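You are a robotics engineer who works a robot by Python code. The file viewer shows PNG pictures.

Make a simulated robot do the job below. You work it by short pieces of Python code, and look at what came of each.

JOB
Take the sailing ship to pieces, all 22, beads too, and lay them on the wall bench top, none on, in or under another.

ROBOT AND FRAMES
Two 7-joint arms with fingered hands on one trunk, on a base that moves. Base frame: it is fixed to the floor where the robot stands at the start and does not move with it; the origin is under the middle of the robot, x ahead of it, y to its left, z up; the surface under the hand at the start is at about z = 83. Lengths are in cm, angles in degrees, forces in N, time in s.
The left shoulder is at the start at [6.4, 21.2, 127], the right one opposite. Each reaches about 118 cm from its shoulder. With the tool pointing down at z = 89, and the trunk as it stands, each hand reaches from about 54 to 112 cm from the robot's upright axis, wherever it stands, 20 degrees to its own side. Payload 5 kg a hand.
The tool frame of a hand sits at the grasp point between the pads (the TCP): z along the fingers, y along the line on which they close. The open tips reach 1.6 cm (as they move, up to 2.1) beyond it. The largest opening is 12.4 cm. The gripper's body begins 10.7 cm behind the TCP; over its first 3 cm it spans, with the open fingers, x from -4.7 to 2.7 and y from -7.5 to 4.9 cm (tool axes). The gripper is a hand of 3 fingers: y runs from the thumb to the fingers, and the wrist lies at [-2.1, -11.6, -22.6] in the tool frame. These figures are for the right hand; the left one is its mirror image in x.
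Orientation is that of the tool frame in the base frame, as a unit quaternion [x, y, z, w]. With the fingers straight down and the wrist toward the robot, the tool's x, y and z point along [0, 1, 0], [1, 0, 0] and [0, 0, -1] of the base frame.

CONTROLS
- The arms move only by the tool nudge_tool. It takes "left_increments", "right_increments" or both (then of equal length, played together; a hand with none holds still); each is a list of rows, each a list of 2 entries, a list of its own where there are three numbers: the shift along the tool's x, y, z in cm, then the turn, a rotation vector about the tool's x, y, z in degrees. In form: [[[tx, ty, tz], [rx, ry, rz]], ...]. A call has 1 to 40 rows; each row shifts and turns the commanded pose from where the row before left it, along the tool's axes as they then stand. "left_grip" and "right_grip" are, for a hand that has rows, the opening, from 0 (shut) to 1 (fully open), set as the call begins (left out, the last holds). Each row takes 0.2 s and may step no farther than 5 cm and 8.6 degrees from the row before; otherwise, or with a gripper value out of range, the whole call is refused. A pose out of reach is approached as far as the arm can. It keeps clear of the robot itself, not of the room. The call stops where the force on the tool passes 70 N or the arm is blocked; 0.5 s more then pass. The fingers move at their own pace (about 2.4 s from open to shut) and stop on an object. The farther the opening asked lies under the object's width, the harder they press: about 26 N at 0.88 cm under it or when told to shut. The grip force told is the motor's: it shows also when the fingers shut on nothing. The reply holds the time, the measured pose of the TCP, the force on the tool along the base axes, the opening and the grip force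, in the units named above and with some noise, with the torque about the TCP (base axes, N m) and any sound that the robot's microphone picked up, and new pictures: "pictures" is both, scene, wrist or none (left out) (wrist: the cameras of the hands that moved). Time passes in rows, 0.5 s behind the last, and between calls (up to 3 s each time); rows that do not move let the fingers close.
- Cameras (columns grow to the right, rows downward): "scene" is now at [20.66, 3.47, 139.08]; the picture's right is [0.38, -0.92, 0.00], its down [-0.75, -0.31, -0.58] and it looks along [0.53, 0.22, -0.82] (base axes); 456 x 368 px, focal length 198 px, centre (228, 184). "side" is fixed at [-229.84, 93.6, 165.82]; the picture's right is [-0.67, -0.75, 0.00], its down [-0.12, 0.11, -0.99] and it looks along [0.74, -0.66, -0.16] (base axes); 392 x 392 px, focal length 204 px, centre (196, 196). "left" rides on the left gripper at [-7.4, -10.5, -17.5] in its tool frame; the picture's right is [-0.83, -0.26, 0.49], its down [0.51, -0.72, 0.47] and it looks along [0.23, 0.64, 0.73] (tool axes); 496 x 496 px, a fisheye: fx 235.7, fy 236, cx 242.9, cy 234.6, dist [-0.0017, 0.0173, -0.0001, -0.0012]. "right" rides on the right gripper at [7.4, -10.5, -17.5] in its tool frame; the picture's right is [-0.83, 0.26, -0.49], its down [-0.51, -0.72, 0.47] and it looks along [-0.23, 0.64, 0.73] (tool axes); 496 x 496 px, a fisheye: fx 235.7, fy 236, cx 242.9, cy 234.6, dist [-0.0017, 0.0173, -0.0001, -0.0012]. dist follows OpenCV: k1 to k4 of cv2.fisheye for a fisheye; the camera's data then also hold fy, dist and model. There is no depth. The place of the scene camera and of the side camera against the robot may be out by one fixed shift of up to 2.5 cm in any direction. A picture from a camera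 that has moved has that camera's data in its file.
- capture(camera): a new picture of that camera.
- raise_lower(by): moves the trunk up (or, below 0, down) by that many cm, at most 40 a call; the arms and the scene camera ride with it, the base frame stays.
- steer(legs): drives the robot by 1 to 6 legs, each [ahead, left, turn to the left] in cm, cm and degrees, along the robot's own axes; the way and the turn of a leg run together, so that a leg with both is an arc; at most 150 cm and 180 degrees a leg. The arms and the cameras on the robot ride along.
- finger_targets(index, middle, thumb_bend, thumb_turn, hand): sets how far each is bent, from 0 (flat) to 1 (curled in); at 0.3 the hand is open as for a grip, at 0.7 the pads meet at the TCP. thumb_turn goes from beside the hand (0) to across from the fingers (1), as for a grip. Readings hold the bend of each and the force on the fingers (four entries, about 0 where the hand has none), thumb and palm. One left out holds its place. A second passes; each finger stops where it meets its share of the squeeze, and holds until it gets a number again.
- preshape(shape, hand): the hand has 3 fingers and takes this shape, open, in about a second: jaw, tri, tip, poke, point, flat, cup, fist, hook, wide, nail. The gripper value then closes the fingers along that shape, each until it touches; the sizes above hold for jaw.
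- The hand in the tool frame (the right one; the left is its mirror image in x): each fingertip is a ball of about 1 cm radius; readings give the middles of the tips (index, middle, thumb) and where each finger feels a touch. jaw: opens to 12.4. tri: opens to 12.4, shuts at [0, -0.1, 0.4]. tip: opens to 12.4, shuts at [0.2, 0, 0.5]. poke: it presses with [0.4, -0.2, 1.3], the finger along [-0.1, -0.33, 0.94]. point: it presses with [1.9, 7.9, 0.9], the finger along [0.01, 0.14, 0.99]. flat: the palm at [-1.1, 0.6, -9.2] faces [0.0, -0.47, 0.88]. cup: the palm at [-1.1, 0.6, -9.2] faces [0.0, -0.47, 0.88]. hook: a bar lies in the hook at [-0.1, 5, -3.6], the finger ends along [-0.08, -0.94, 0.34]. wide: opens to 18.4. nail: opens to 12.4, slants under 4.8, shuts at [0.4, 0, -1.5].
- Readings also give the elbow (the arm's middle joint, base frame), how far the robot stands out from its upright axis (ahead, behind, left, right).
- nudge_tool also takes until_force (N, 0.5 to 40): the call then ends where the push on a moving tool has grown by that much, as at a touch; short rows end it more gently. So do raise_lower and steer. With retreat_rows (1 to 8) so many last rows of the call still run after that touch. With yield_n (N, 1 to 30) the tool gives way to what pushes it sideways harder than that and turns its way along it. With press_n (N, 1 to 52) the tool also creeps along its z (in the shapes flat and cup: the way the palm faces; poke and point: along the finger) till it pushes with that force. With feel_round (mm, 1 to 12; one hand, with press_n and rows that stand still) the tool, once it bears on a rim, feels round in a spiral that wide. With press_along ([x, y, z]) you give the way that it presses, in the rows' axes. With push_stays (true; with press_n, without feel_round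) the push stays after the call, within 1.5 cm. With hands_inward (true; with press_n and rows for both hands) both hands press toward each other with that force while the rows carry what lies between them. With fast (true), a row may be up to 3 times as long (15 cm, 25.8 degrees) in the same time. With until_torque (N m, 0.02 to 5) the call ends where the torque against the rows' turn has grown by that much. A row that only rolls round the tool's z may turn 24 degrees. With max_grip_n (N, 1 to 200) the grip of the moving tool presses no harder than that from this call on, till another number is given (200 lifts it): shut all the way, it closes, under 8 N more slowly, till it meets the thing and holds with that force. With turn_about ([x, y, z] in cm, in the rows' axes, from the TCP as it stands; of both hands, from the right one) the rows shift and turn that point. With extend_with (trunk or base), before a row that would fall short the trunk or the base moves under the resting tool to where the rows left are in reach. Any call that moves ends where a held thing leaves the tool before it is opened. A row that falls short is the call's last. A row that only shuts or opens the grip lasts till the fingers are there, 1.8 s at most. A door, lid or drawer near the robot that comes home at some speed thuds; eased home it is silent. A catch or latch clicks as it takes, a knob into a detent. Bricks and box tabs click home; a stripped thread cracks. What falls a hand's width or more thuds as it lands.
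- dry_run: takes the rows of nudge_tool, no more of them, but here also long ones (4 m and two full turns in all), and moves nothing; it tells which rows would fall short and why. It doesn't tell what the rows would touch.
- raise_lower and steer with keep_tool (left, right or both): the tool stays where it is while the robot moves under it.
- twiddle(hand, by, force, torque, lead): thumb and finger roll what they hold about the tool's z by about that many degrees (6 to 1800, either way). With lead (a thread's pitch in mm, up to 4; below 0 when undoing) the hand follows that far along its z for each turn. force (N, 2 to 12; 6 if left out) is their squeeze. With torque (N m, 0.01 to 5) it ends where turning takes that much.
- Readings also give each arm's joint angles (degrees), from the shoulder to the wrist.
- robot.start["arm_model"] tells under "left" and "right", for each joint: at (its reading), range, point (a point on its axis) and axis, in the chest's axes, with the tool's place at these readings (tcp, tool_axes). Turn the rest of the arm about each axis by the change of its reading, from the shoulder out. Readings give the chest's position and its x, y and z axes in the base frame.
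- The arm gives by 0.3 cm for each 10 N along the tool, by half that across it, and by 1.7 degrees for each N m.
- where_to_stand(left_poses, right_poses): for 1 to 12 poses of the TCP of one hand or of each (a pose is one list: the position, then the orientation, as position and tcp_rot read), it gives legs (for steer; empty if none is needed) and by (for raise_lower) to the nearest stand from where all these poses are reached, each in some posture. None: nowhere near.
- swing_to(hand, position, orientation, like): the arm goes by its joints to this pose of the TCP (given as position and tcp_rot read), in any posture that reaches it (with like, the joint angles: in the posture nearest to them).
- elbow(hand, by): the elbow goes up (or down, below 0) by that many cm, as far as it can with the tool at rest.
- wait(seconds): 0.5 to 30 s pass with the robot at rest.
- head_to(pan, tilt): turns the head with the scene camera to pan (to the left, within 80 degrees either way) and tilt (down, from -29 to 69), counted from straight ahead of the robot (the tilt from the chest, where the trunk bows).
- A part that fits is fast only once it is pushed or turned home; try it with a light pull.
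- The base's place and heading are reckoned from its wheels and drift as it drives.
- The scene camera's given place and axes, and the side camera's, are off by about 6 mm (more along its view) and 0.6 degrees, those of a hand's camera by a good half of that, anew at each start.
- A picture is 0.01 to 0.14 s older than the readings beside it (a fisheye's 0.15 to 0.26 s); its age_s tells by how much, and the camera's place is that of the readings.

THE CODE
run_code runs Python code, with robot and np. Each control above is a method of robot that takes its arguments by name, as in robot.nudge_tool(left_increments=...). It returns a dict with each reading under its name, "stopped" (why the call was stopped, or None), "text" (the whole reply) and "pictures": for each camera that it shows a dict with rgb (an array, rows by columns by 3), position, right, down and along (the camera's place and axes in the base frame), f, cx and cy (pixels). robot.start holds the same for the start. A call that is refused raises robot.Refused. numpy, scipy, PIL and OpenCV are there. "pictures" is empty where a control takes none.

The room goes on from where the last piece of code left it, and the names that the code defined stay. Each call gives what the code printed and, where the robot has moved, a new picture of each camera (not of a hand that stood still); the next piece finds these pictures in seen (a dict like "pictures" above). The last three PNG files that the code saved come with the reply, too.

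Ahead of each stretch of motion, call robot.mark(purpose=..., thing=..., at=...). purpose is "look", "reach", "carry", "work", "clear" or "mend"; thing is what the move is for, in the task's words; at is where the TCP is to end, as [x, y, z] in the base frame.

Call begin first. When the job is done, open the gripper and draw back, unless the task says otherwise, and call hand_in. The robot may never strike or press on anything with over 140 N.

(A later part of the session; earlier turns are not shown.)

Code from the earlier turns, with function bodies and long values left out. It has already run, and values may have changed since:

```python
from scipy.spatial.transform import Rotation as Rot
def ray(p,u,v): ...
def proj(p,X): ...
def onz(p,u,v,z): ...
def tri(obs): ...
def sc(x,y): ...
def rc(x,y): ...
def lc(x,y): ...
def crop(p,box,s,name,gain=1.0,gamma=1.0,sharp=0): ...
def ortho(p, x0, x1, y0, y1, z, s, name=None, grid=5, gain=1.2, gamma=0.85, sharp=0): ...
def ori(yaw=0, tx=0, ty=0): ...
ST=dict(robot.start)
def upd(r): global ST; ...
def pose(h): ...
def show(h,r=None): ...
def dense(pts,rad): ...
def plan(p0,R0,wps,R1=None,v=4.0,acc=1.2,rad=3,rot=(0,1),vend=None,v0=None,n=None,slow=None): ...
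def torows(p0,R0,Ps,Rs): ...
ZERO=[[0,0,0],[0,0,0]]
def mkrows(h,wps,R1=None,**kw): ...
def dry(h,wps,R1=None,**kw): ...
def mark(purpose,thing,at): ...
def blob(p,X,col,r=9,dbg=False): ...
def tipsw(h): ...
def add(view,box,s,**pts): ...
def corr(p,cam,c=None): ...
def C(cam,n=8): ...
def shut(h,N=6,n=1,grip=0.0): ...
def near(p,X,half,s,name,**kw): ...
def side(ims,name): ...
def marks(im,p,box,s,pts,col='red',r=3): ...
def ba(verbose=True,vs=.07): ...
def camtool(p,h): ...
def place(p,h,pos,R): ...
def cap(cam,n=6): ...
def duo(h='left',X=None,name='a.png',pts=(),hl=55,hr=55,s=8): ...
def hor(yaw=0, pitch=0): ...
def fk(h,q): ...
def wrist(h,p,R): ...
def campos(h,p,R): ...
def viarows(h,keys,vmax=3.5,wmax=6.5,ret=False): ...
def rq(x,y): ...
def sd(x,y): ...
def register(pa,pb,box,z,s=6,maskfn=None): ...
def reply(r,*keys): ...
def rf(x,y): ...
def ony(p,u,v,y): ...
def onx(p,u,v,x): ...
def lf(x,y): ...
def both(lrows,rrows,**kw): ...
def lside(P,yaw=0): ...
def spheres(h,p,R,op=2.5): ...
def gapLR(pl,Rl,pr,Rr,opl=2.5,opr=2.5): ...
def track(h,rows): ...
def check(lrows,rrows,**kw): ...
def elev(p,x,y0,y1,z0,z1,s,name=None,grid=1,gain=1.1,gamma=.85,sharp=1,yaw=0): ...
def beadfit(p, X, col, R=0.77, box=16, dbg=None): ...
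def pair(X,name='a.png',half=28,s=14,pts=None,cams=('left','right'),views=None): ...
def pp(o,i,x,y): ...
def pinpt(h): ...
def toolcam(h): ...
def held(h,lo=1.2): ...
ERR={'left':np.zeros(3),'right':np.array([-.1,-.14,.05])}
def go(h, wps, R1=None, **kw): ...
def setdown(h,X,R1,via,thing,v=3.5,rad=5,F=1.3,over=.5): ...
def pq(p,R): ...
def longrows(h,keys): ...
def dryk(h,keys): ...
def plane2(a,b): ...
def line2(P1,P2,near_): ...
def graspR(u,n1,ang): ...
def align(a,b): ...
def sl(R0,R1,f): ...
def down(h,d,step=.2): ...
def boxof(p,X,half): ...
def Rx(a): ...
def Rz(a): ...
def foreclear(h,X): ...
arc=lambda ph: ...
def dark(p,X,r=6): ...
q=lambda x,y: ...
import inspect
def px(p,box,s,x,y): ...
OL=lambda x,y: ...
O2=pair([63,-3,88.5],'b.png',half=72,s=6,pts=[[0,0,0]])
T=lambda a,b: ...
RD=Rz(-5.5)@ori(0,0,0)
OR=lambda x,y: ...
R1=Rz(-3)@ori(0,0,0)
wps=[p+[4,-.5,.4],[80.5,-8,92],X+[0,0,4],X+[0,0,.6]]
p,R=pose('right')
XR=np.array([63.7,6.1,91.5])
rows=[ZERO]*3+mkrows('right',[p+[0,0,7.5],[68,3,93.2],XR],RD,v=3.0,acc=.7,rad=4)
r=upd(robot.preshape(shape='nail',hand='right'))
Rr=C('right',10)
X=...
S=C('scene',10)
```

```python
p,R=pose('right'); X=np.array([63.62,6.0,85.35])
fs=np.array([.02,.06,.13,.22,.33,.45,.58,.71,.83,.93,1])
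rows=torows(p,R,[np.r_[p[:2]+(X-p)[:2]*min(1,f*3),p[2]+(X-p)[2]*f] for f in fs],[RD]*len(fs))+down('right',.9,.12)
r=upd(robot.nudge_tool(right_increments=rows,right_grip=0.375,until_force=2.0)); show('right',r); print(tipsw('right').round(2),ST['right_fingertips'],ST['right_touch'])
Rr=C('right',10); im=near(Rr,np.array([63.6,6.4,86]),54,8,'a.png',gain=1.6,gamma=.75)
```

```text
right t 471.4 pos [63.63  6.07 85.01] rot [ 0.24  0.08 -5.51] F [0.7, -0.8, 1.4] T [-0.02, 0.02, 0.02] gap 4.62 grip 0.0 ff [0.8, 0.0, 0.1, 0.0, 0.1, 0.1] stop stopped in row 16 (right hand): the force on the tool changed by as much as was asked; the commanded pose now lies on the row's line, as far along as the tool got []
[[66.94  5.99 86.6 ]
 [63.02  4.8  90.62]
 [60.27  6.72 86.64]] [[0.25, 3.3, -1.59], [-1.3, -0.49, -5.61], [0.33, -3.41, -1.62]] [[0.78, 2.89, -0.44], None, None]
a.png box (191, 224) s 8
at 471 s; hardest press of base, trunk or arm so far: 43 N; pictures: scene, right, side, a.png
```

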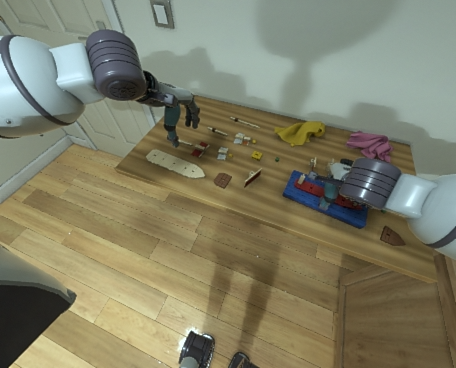

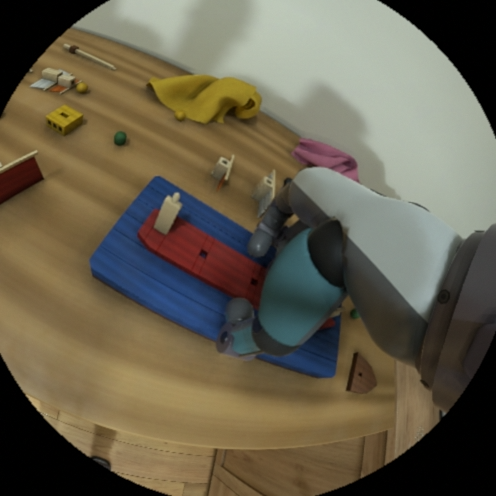

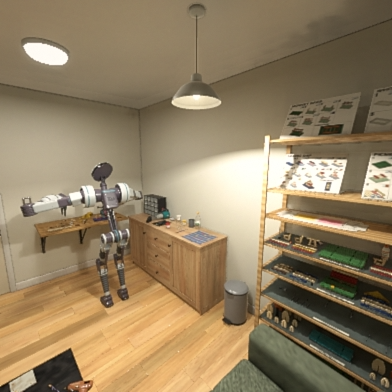

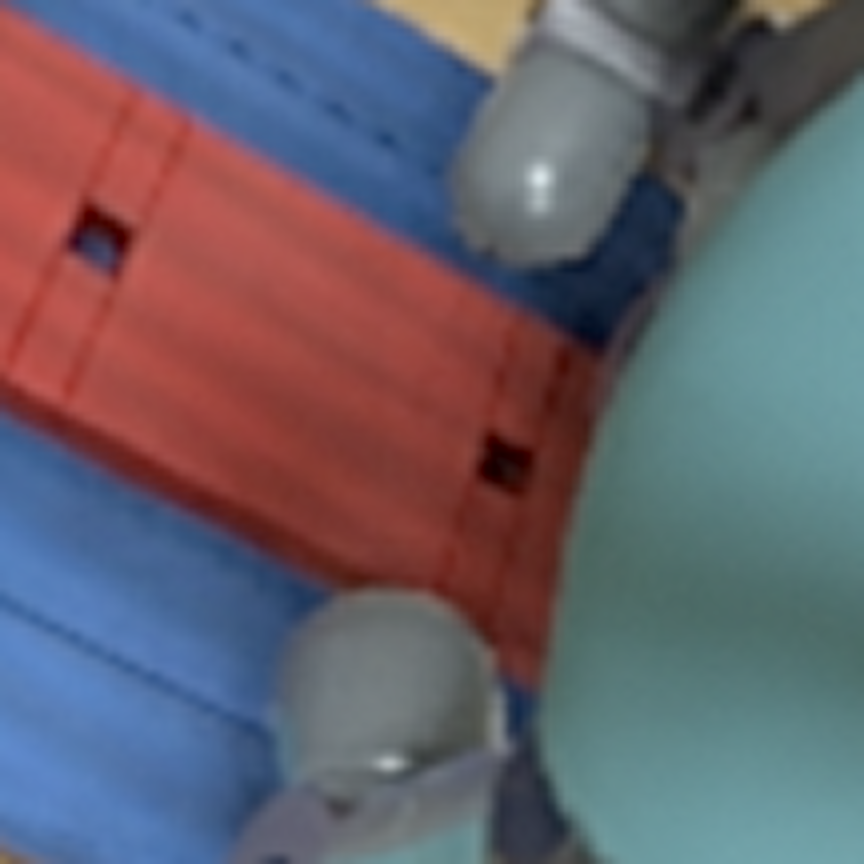

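```python
mark('work','red hull',pose('right')[0])
r=upd(robot.nudge_tool(right_increments=[ZERO]*2,press_n=3,push_stays=True)); show('right',r)
r=upd(robot.nudge_tool(right_increments=[ZERO]*5,right_grip=0.0,max_grip_n=7,press_n=3)); show('right',r); print(tipsw('right').round(2),ST['right_fingertips'],ST['right_touch'])
p,R=pose('right'); print([None if t is None else (p+R@np.array(t)).round(2) for t in ST['right_touch']])
Rr=C('right',10); im=near(Rr,np.array([63.6,6.4,86]),54,8,'a.png',gain=1.6,gamma=.75)
```

```text
right t 472.1 pos [63.64  6.07 85.  ] rot [ 0.24  0.08 -5.51] F [0.4, 0.3, 1.8] T [-0.01, -0.09, -0.03] gap 4.59 grip 0.1 ff [1.7, 0.0, 0.0, 0.0, 0.1, 0.0] stop None []
right t 474.4 pos [63.53  6.1  84.93] rot [ 0.24  0.08 -5.59] F [0.4, -0.6, 2.8] T [0.04, -0.01, -0.02] gap 3.24 grip 7.1 ff [7.5, 0.0, 0.1, 0.0, 7.0, 0.0] stop None []
[[66.19  6.33 86.44]
 [63.06  4.73 91.94]
 [60.87  6.6  86.56]] [[0.49, 2.62, -1.51], [-1.38, -0.35, -7.02], [0.25, -2.7, -1.62]] [[0.43, 1.86, -1.18], None, [0.17, -1.89, -1.05]]
[array([65.42,  6.34, 86.11]), None, array([61.67,  6.45, 85.98])]
a.png box (192, 223) s 8
at 474 s; hardest press of base, trunk or arm so far: 43 N; pictures: scene, right, side, a.png
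```

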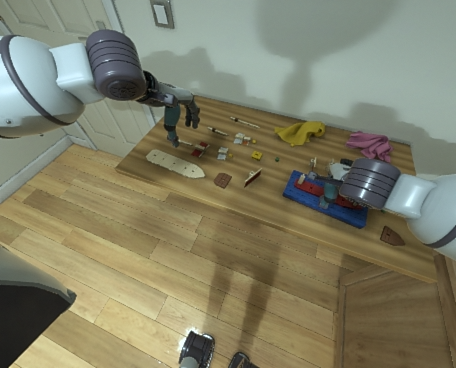

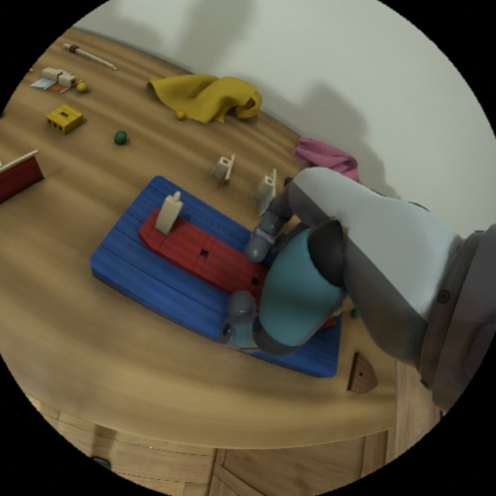

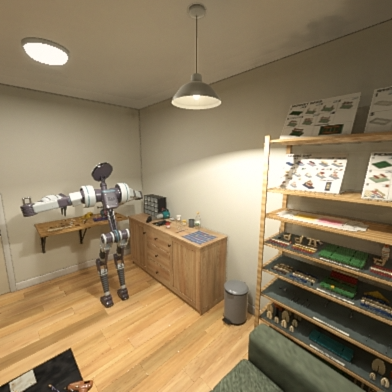

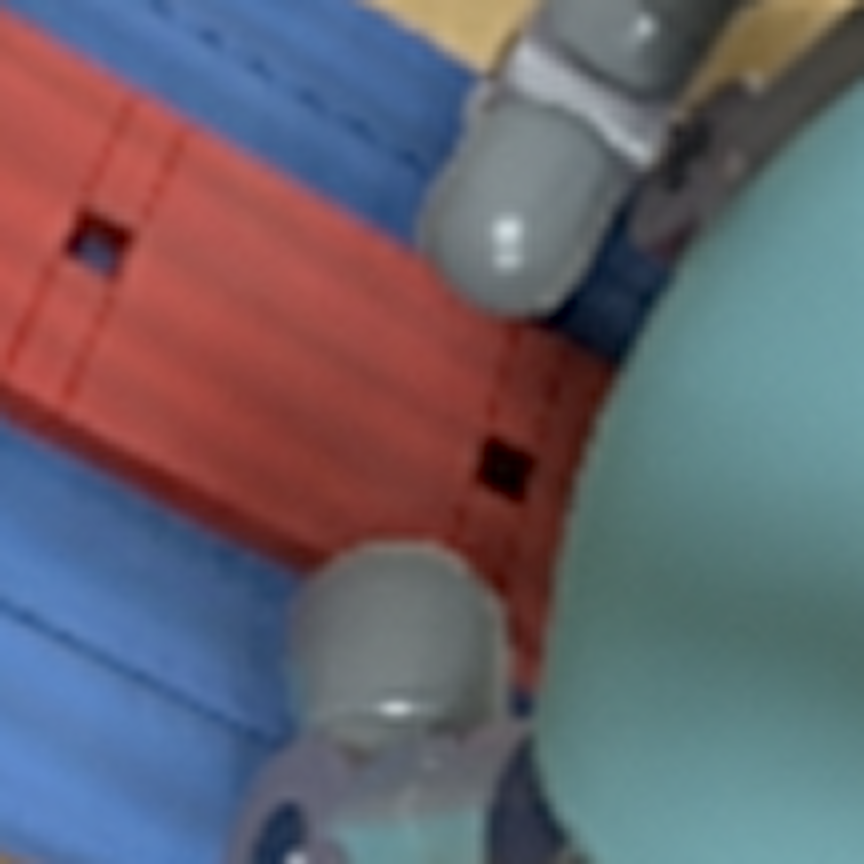

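```python
mark('carry','red hull',[74.3,-9,82.6])
r=upd(robot.nudge_tool(right_increments=down('right',-1.2,.2)+[ZERO],until_force=6)); show('right',r); print(ST['right_fingertips'],ST['right_touch'])
Rr=C('right',10); im=near(Rr,np.array([63.9,9,87]),72,6,'a.png',gain=1.6,gamma=.75)
L=C('left',8); near(L,np.array([63.5,12,87.5]),30,13,'b.png')
```

```text
right t 476.1 pos [63.57  6.02 86.1 ] rot [ 0.24  0.08 -5.51] F [0.9, -0.3, -1.1] T [-0.01, 0.03, -0.01] gap 3.16 grip 6.7 ff [5.8, 0.1, 0.0, 0.0, 5.3, 0.0] stop None []
[[0.34, 2.54, -1.49], [-1.38, -0.35, -7.02], [0.26, -2.64, -1.57]] [[0.03, 1.88, -0.83], None, [-0.09, -1.84, -0.71]]
a.png box (147, 191) s 6
b.png box (438, 119) s 13
at 476 s; hardest press of base, trunk or arm so far: 43 N; pictures: scene, right, side, a.png, b.png
```

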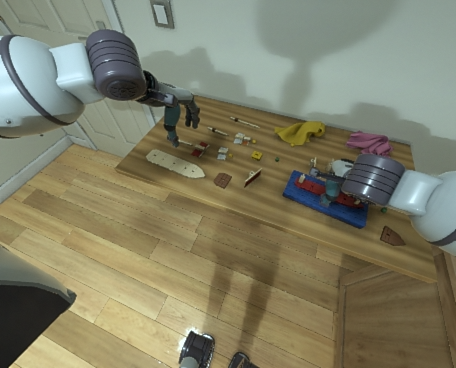

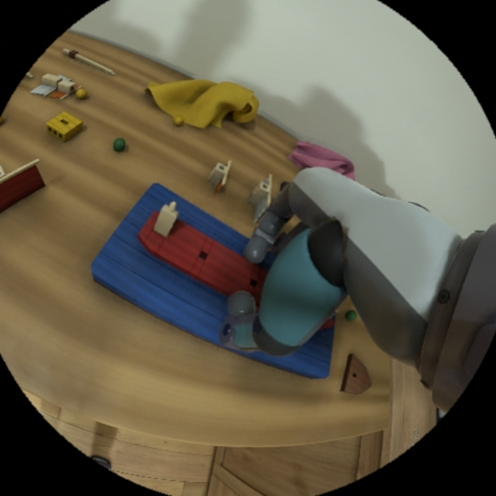

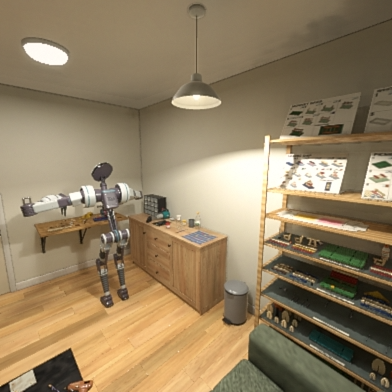

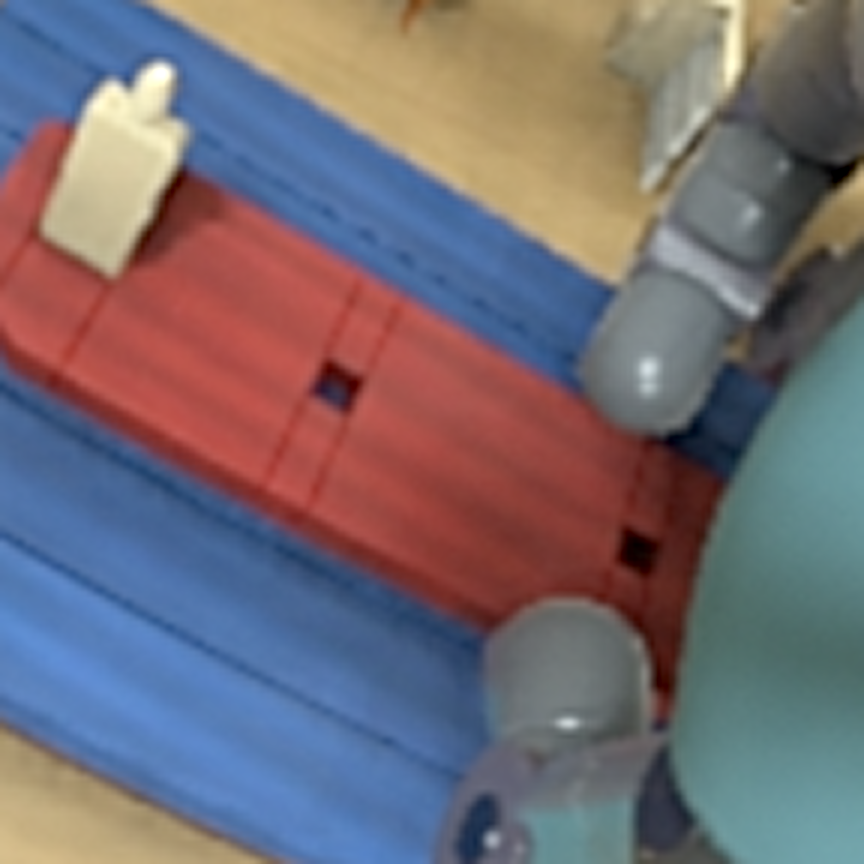

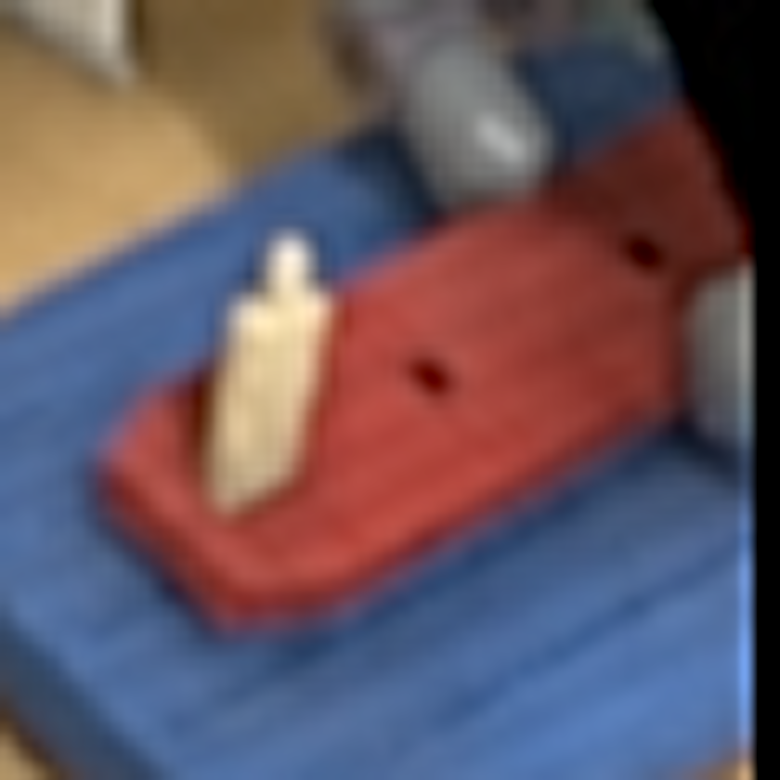

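```python
def holepx(p,uv,r=6):
    a=np.asarray(p['rgb'],float)[...,0]; x0,y0=int(uv[0])-r,int(uv[1])-r; b=a[y0:y0+2*r+1,x0:x0+2*r+1]; w=np.clip(np.median(b)*.8-b,0,None); yy,xx=np.mgrid[:2*r+1,:2*r+1]; return np.array([x0+(w*xx).sum()/w.sum(),y0+(w*yy).sum()/w.sum()]).round(1)
print(holepx(Rr,(203,255)),holepx(Rr,(253,282),4))
r=upd(robot.nudge_tool(right_increments=down('right',-5.4,.45),until_force=4)); show('right',r); print(ST['right_fingertips'],ST['right_touch'])
Rr=C('right',8); print(holepx(Rr,(203,255)),holepx(Rr,(253,282),4))
L=C('left',8); near(L,np.array([63.5,12,89.5]),30,13,'b.png')
S=C('scene',8); near(S,np.array([63.7,6,88.5]),50,9,'c.png')
```

```text
[202.6 255.1] [253.  282.5]
right t 478.1 pos [63.66  6.02 88.53] rot [ 0.24  0.08 -5.51] F [0.2, 0.0, -0.2] T [0.01, 0.02, 0.04] gap 1.91 grip 7.5 ff [0.0, 0.0, 0.1, 0.0, 0.1, 0.0] stop stopped in row 8 (right hand): the held thing left the tool; the commanded pose is now the measured one []
[[0.5, 1.59, -1.62], [-1.32, -0.3, -7.06], [0.28, -1.99, -1.77]] [[0.03, 1.88, -0.83], None, [-0.09, -1.84, -0.71]]
[205.6 252.1] [257.  284.7]
b.png box (441, 110) s 13
c.png box (278, 138) s 9
at 479 s; hardest press of base, trunk or arm so far: 43 N; pictures: scene, right, side, b.png, c.png
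```

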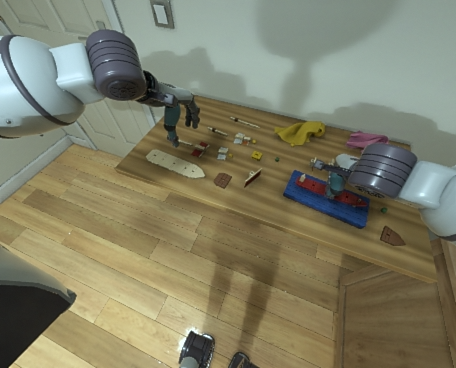

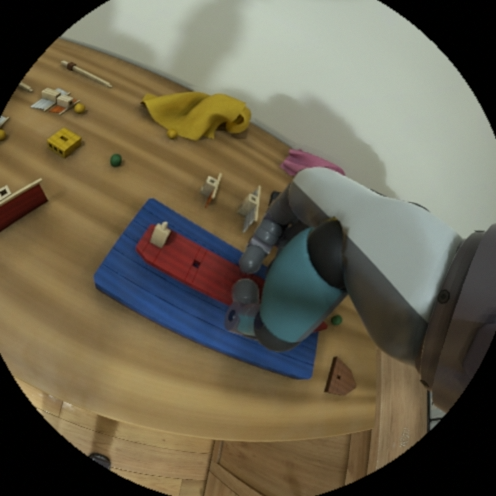

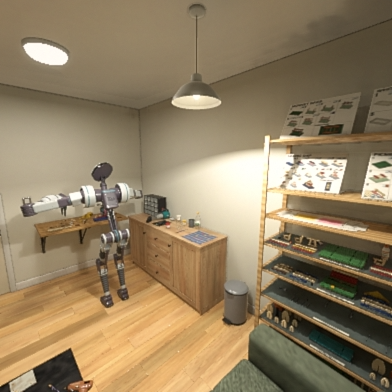

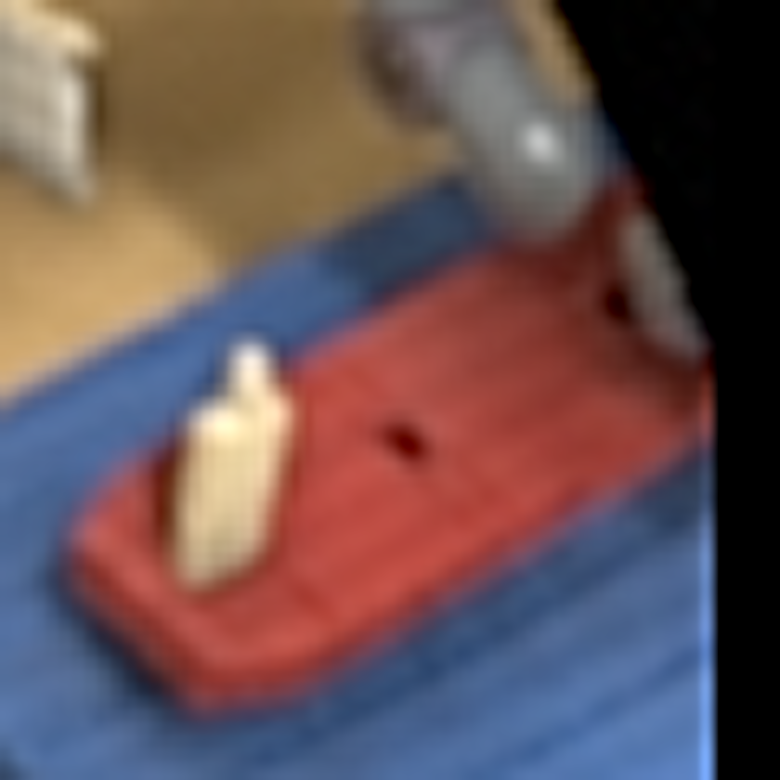

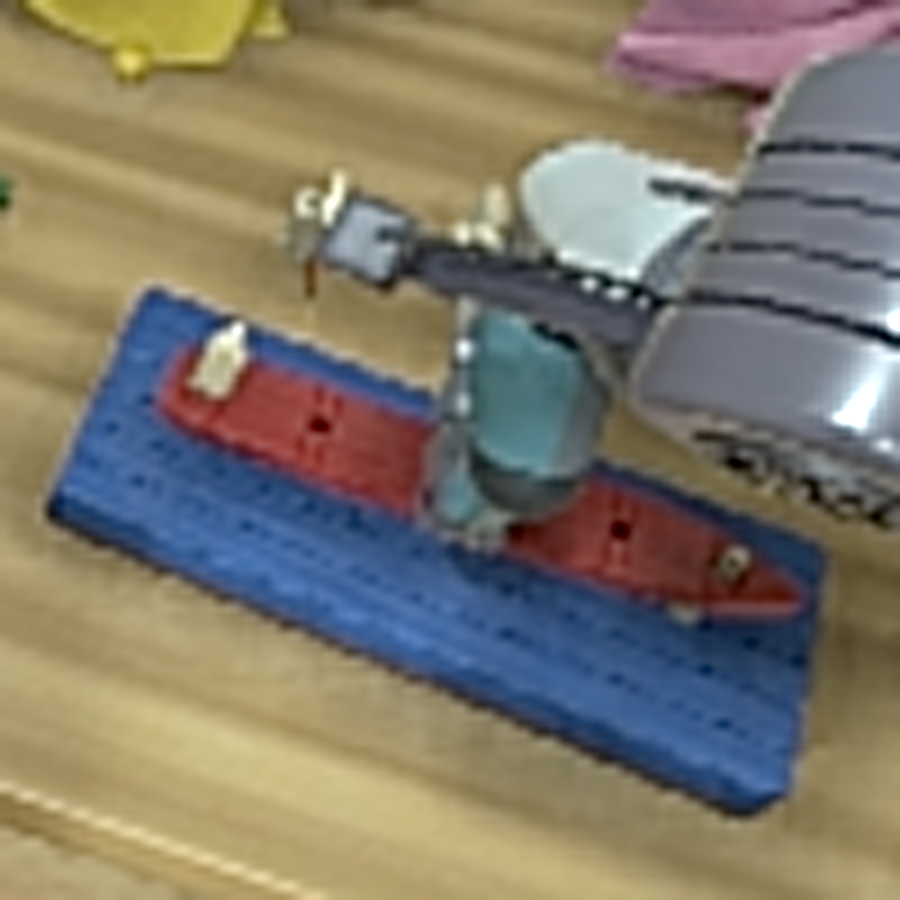

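```python
S=C('scene',14); Rr=C('right',10); L=C('left',10)
ortho(S,55,73,-10,22,88.1,28,'c.png',grid=2)
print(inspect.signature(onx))
OS=lambda x,y:(S,278+x/9-.5,138+y/9-.5)
for nm,xy,x in [('miz',(320,424),63.85),('fore',(620,528),63.0)]: print(nm,onx(*OS(*xy),x).round(2))
uv=holepx(Rr,(196,264)); print(uv,onx(Rr,*uv,64.05).round(2),ony(Rr,*uv,10.6).round(2))
ol=(L,441+403/13-.5,110+442/13-.5); print(tri([(Rr,*uv),ol]), tri([(Rr,*uv),OS(320,424)]))
near(Rr,np.array([63.9,6,88]),110,4,'a.png',gain=1.6,gamma=.75)
Sd=C('side',12); near(Sd,np.array([63.7,6,88]),20,20,'b.png')
```

```text
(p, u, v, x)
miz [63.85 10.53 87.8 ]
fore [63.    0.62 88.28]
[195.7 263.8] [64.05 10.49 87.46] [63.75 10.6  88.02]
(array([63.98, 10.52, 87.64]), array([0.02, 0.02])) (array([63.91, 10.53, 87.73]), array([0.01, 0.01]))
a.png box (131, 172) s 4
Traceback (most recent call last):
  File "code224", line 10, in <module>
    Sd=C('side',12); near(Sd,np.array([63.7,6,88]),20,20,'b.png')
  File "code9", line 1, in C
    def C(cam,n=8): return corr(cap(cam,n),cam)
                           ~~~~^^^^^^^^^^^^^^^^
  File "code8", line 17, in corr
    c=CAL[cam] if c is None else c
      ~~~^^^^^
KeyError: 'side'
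at 479 s; hardest press of base, trunk or arm so far: 43 N; pictures: c.png, a.png
```

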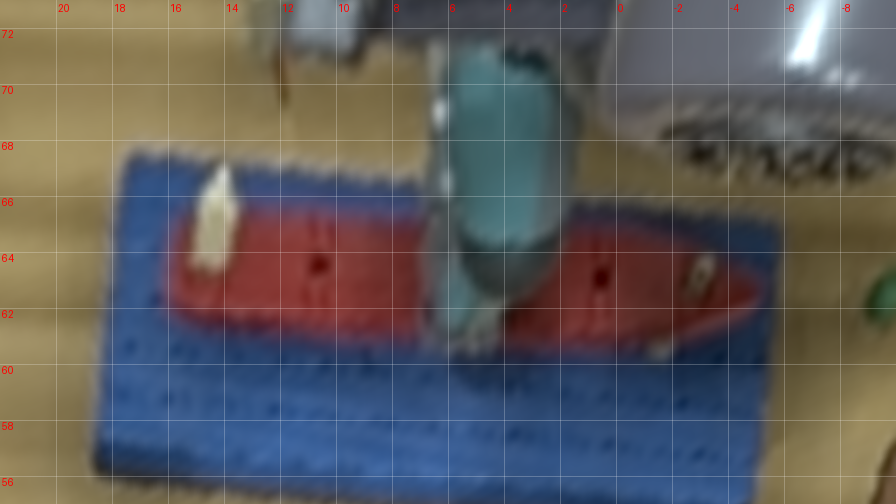

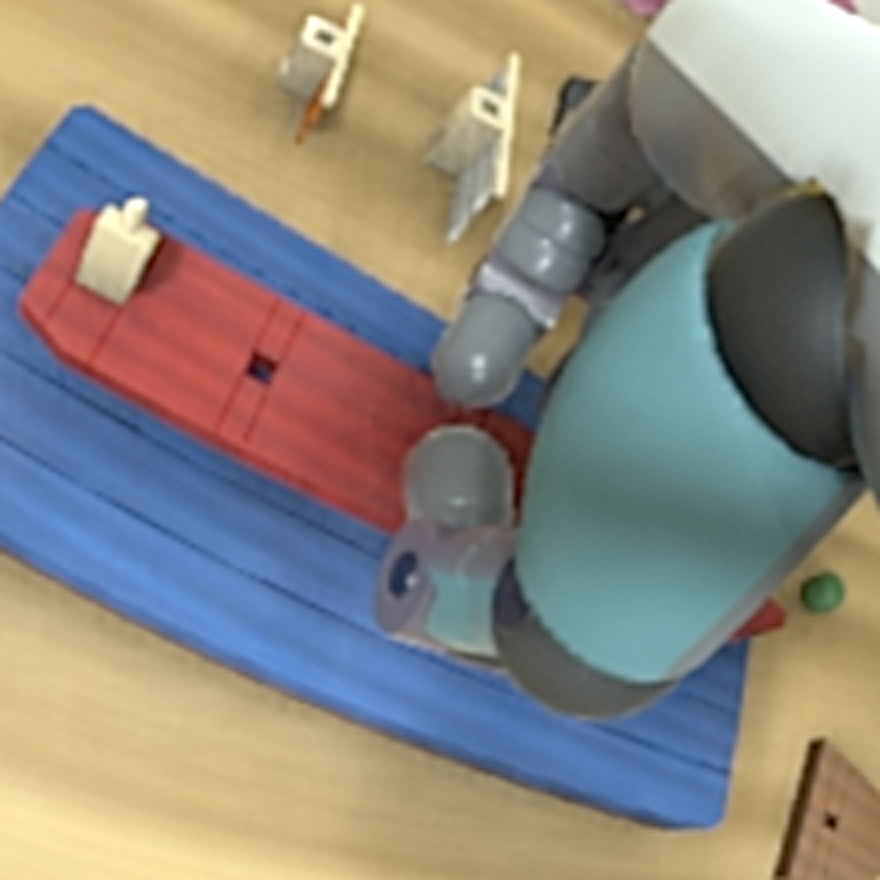

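```python
RT=Rz(-5.5)@Rx(-2.8)@ori(0,0,0); X=np.array([63.6,6.3,87.97])
mark('mend','red hull',X)
p,R=pose('right')
r=upd(robot.nudge_tool(right_increments=torows(p,R,[p+np.array([0,.25,1.7])*f for f in (.2,.55,.85,1)],[sl(R,RT,f) for f in (.2,.55,.85,1)]),right_grip=0.375)); show('right',r)
r=upd(robot.preshape(shape='tri',hand='right'))
p,R=pose('right'); fs=np.array([.05,.15,.3,.5,.7,.87,.97,1])
rows=torows(p,R,[np.r_[p[:2]+(X-p)[:2]*min(1,f*3),p[2]+(X-p)[2]*f] for f in fs],[RT]*len(fs))
r=upd(robot.nudge_tool(right_increments=rows+[ZERO]*2,right_grip=0.43,until_force=3)); show('right',r); print(tipsw('right').round(2))
Rr=C('right',10); S=C('scene',10)
uv=dark(Rr,[63.98,10.52,87.7],5); print(onx(*uv,64.0).round(2))
near(Rr,np.array([63.9,8,87.7]),72,6,'a.png',gain=1.6,gamma=.75); near(S,np.array([63.7,6,88.5]),50,9,'c.png')
```

```text
right t 480.0 pos [63.66  6.25 90.23] rot [-2.84  0.08 -5.68] F [0.7, -0.2, 0.3] T [0.01, 0.0, 0.03] gap 4.45 grip 0.1 ff [0.0, 0.0, 0.1, 0.1, 0.0, 0.0] stop None []
right t 483.2 pos [63.54  6.31 87.99] rot [-2.76  0.16 -5.68] F [-0.2, -0.2, -0.2] T [0.01, -0.03, -0.01] gap 5.29 grip 0.0 ff [0.0, 0.1, 0.0, 0.1, 0.0, 0.0] stop None []
[[67.17  7.13 87.38]
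 [67.01  4.81 87.52]
 [59.78  6.7  87.74]]
[64.   10.46 87.64]
a.png box (154, 201) s 6
c.png box (278, 138) s 9
at 483 s; hardest press of base, trunk or arm so far: 43 N; pictures: scene, right, side, a.png, c.png
```

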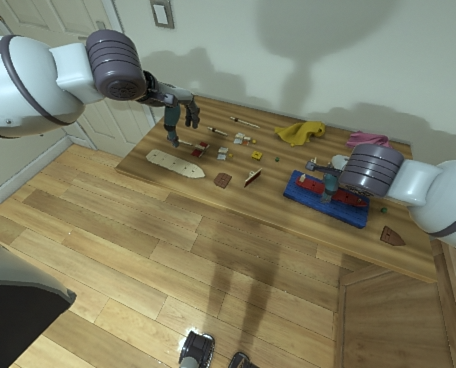

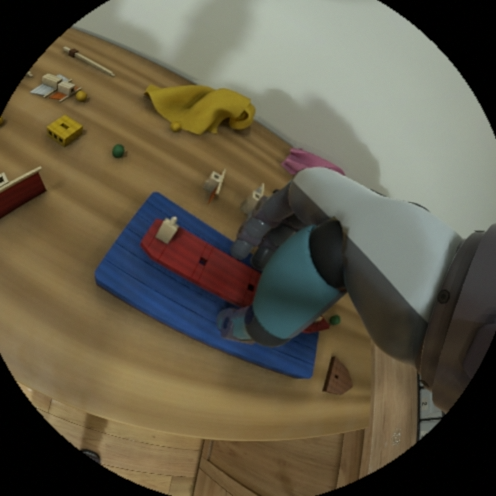

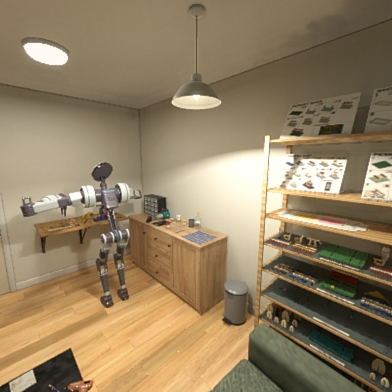

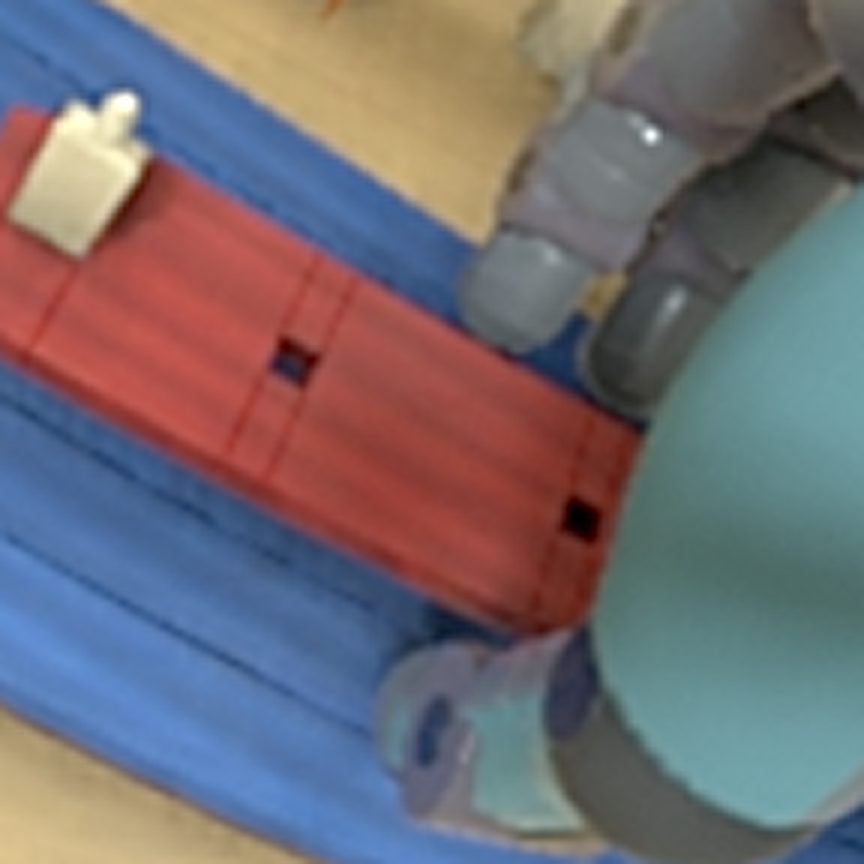

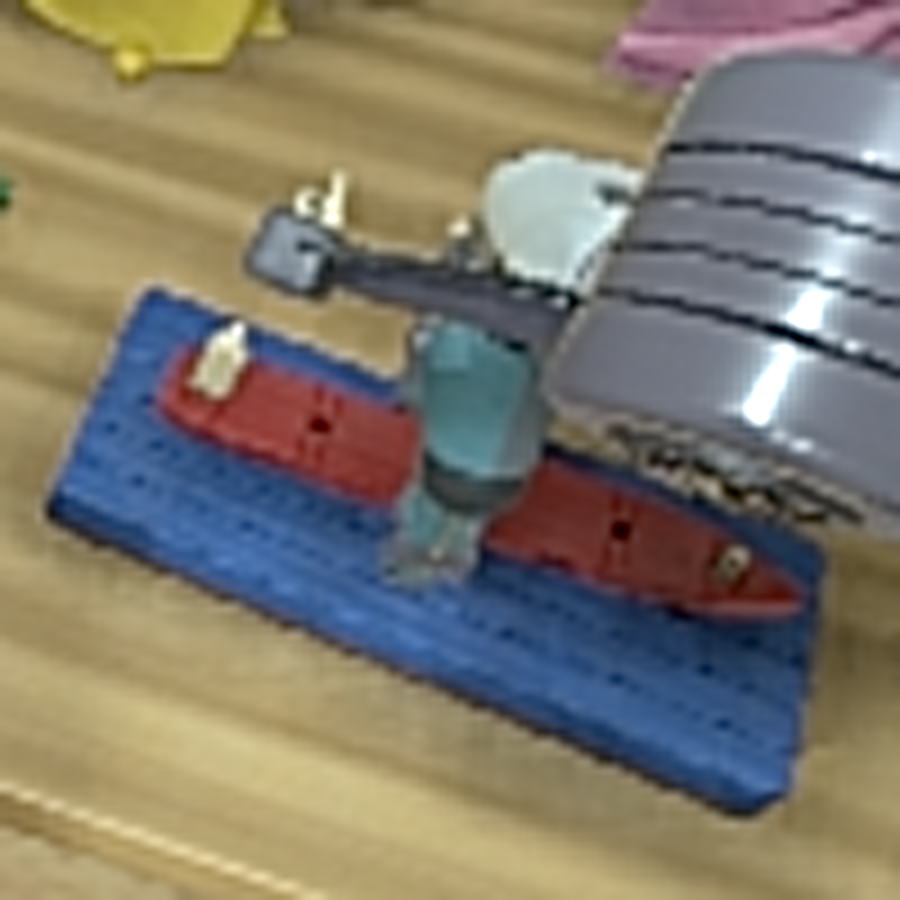

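```python
p,R=pose('right')
rows=[[(R.T@np.array([0.03,0,-.07])).tolist(),(R.T@np.array([-.1,-1.0,0])).tolist()]]*2
r=upd(robot.nudge_tool(right_increments=rows)); show('right',r); print(tipsw('right').round(2))
mark('work','red hull',pose('right')[0])
r=shut('right',7.5,n=3); r=shut('right',10,n=1); print(ST['right_fingertips'],ST['right_touch'])
p,R=pose('right'); print([None if t is None else (p+R@np.array(t)).round(2) for t in ST['right_touch']])
Rr=C('right',10); S=C('scene',10)
uv=dark(Rr,[63.98,10.52,87.7],5); print(onx(*uv,64.0).round(2),uv[1:])
near(S,np.array([63.7,6,88.5]),50,9,'c.png')
```

```text
right t 484.1 pos [63.7   6.44 87.78] rot [-3.   -1.86 -5.19] F [-0.1, 0.2, -0.4] T [0.01, -0.01, -0.04] gap 5.34 grip 0.0 ff [0.0, 0.0, 0.1, 0.0, 0.1, 0.1] stop None []
[[67.34  7.29 87.29]
 [67.2   4.97 87.44]
 [59.93  6.73 87.34]]
right t 485.9 pos [63.72  6.44 87.78] rot [-3.   -1.86 -5.19] F [0.6, -0.4, 0.5] T [0.0, 0.0, 0.02] gap 3.16 grip 8.2 ff [4.4, 3.6, 0.0, 0.0, 6.4, 0.0] stop None []
  tips [[66.48, 7.38, 87.34], [66.26, 5.05, 87.4], [60.99, 6.68, 87.21]]
right t 486.2 pos [63.72  6.43 87.78] rot [-3.   -2.03 -5.19] F [2.2, -0.6, 0.7] T [-0.01, -0.01, -0.03] gap 3.21 grip 10.2 ff [5.4, 4.0, 0.0, 0.0, 8.0, 0.1] stop None []
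  tips [[66.48, 7.37, 87.35], [66.26, 5.04, 87.41], [60.99, 6.67, 87.21]]
[[1.21, 2.65, 0.47], [-1.13, 2.64, 0.53], [0.02, -2.76, 0.47]] [[1.21, 1.88, 0.49], [-1.16, 1.85, 0.42], [-0.01, -1.96, 0.5]]
[array([65.72,  7.44, 87.3 ]), array([65.47,  5.09, 87.49]), array([61.78,  6.57, 87.21])]
[64.   10.55 87.64] (np.float64(203.5138418762089), np.float64(261.4094535783366))
c.png box (278, 138) s 9
at 486 s; hardest press of base, trunk or arm so far: 43 N; pictures: scene, right, side, c.png
```

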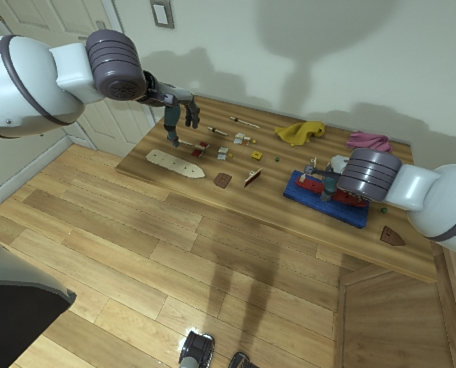

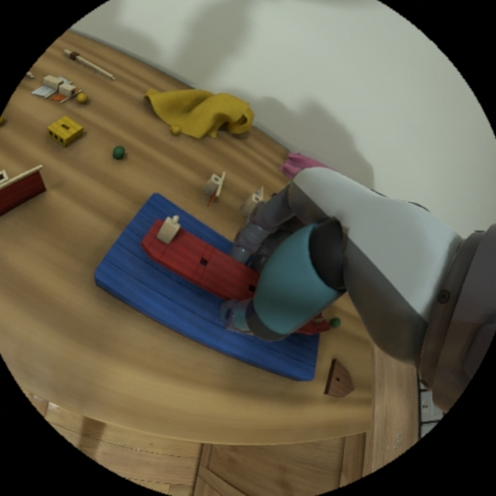

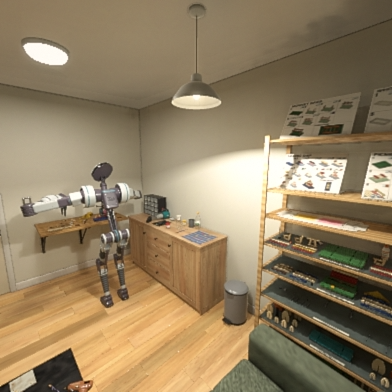

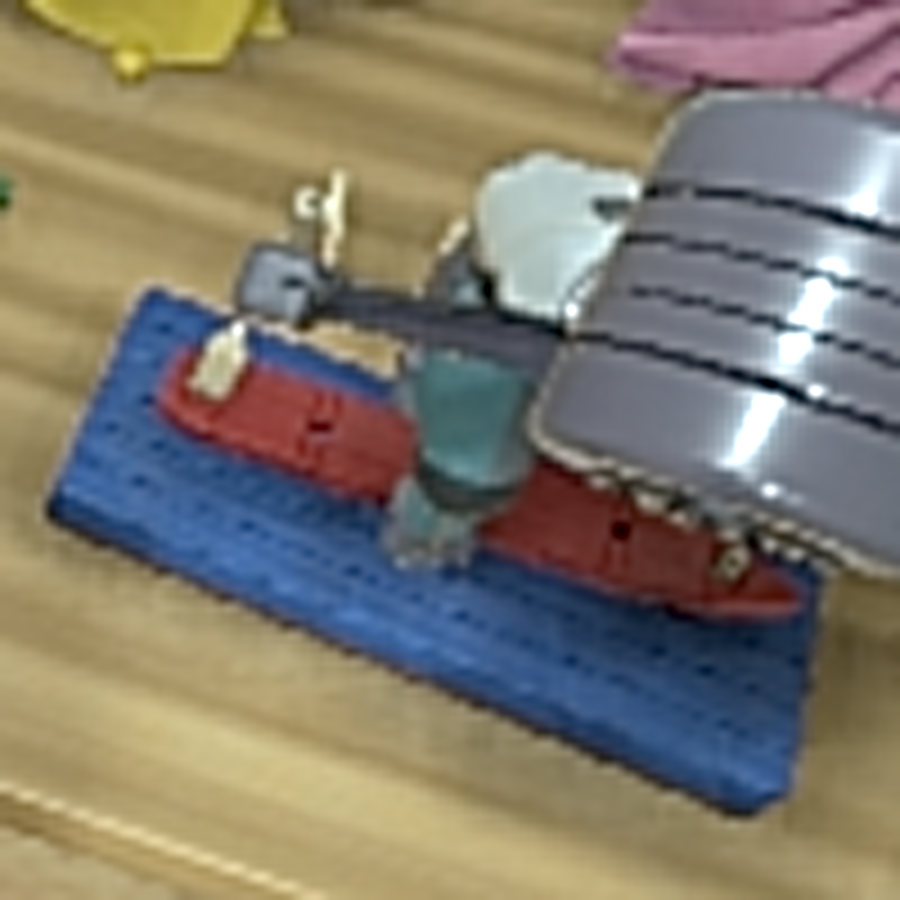

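```python
mark('carry','red hull',[74.5,-9,84.6])
p,R=pose('right'); ax=Rz(-5.5)@np.array([1.,0,0])
fs=[.2,.45,.7,.9,1]
rows=torows(p,R,[p+np.array([.08,-.02,.5])*f for f in fs],[Rot.from_rotvec(ax*3.2*f,degrees=True).as_matrix()@R for f in fs])
r=upd(robot.nudge_tool(right_increments=rows+[ZERO]*2,until_force=5)); show('right',r); print(ST['right_touch'],ST['right_mean force'])
Rr=C('right',10); S=C('scene',12)
uv=dark(Rr,[63.98,10.52,88.3],5); print(onx(*uv,64.0).round(2),uv[1:])
near(S,np.array([63.7,6,88.5]),50,9,'c.png')
```

```text
right t 487.8 pos [63.77  6.38 88.29] rot [-0.08 -2.03 -5.27] F [0.8, -0.8, -0.5] T [-0.02, 0.03, -0.03] gap 3.38 grip 10.3 ff [5.3, 4.4, 0.0, 0.1, 9.0, 0.0] stop None []
[[1.29, 1.84, 0.52], [-1.29, 1.76, 0.39], [0.0, -1.94, 0.32]] [0.96, 0.36, -0.46]
[64.   10.52 88.38] (np.float64(203.25394750203088), np.float64(261.6891246953696))
c.png box (278, 138) s 9
at 488 s; hardest press of base, trunk or arm so far: 43 N; pictures: scene, right, side, c.png
```

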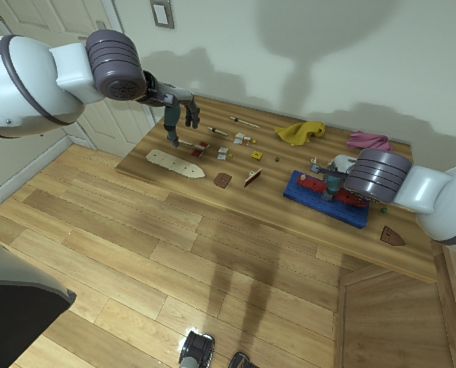

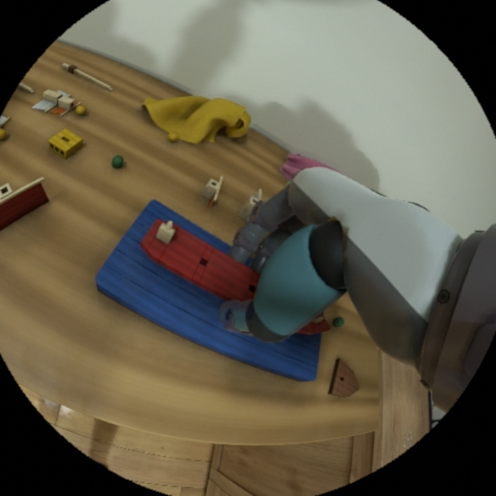

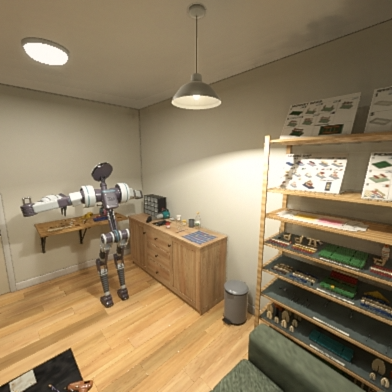

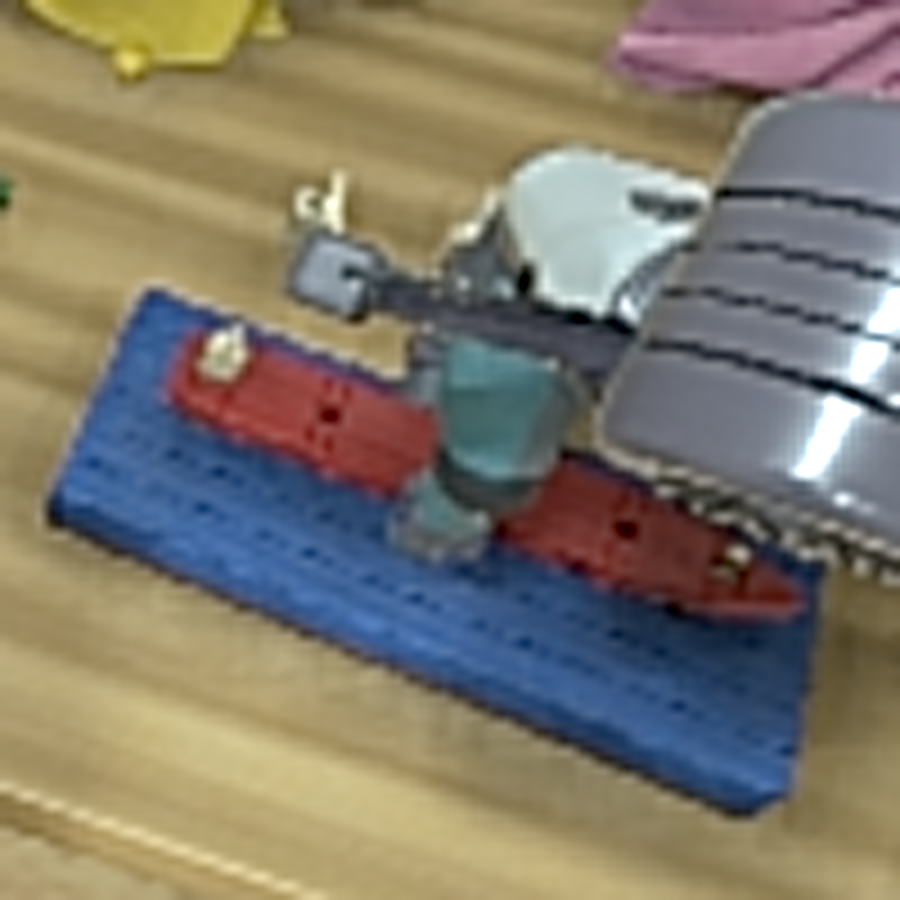

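```python
r=upd(robot.nudge_tool(right_increments=down('right',-4.4,.44),until_force=4)); show('right',r); print(ST['right_touch'])
Rr=C('right',8); print(holepx(Rr,(203,261)))
S=C('scene',8); near(S,np.array([63.7,6,88.5]),50,9,'c.png')
L=C('left',8); near(L,np.array([63.5,12,89.5]),30,13,'b.png')
```

```text
right t 490.2 pos [63.81  6.25 92.84] rot [ 0.   -2.11 -5.27] F [1.3, -0.3, -0.2] T [0.03, -0.03, 0.01] gap 3.4 grip 9.6 ff [5.0, 4.2, 0.0, 0.0, 9.3, 0.0] stop None []
[[1.27, 1.78, 0.48], [-1.34, 1.74, 0.39], [-0.01, -2.09, 0.34]]
[203.4 262. ]
c.png box (278, 138) s 9
b.png box (440, 110) s 13
at 490 s; hardest press of base, trunk or arm so far: 43 N; pictures: scene, right, side, c.png, b.png
```

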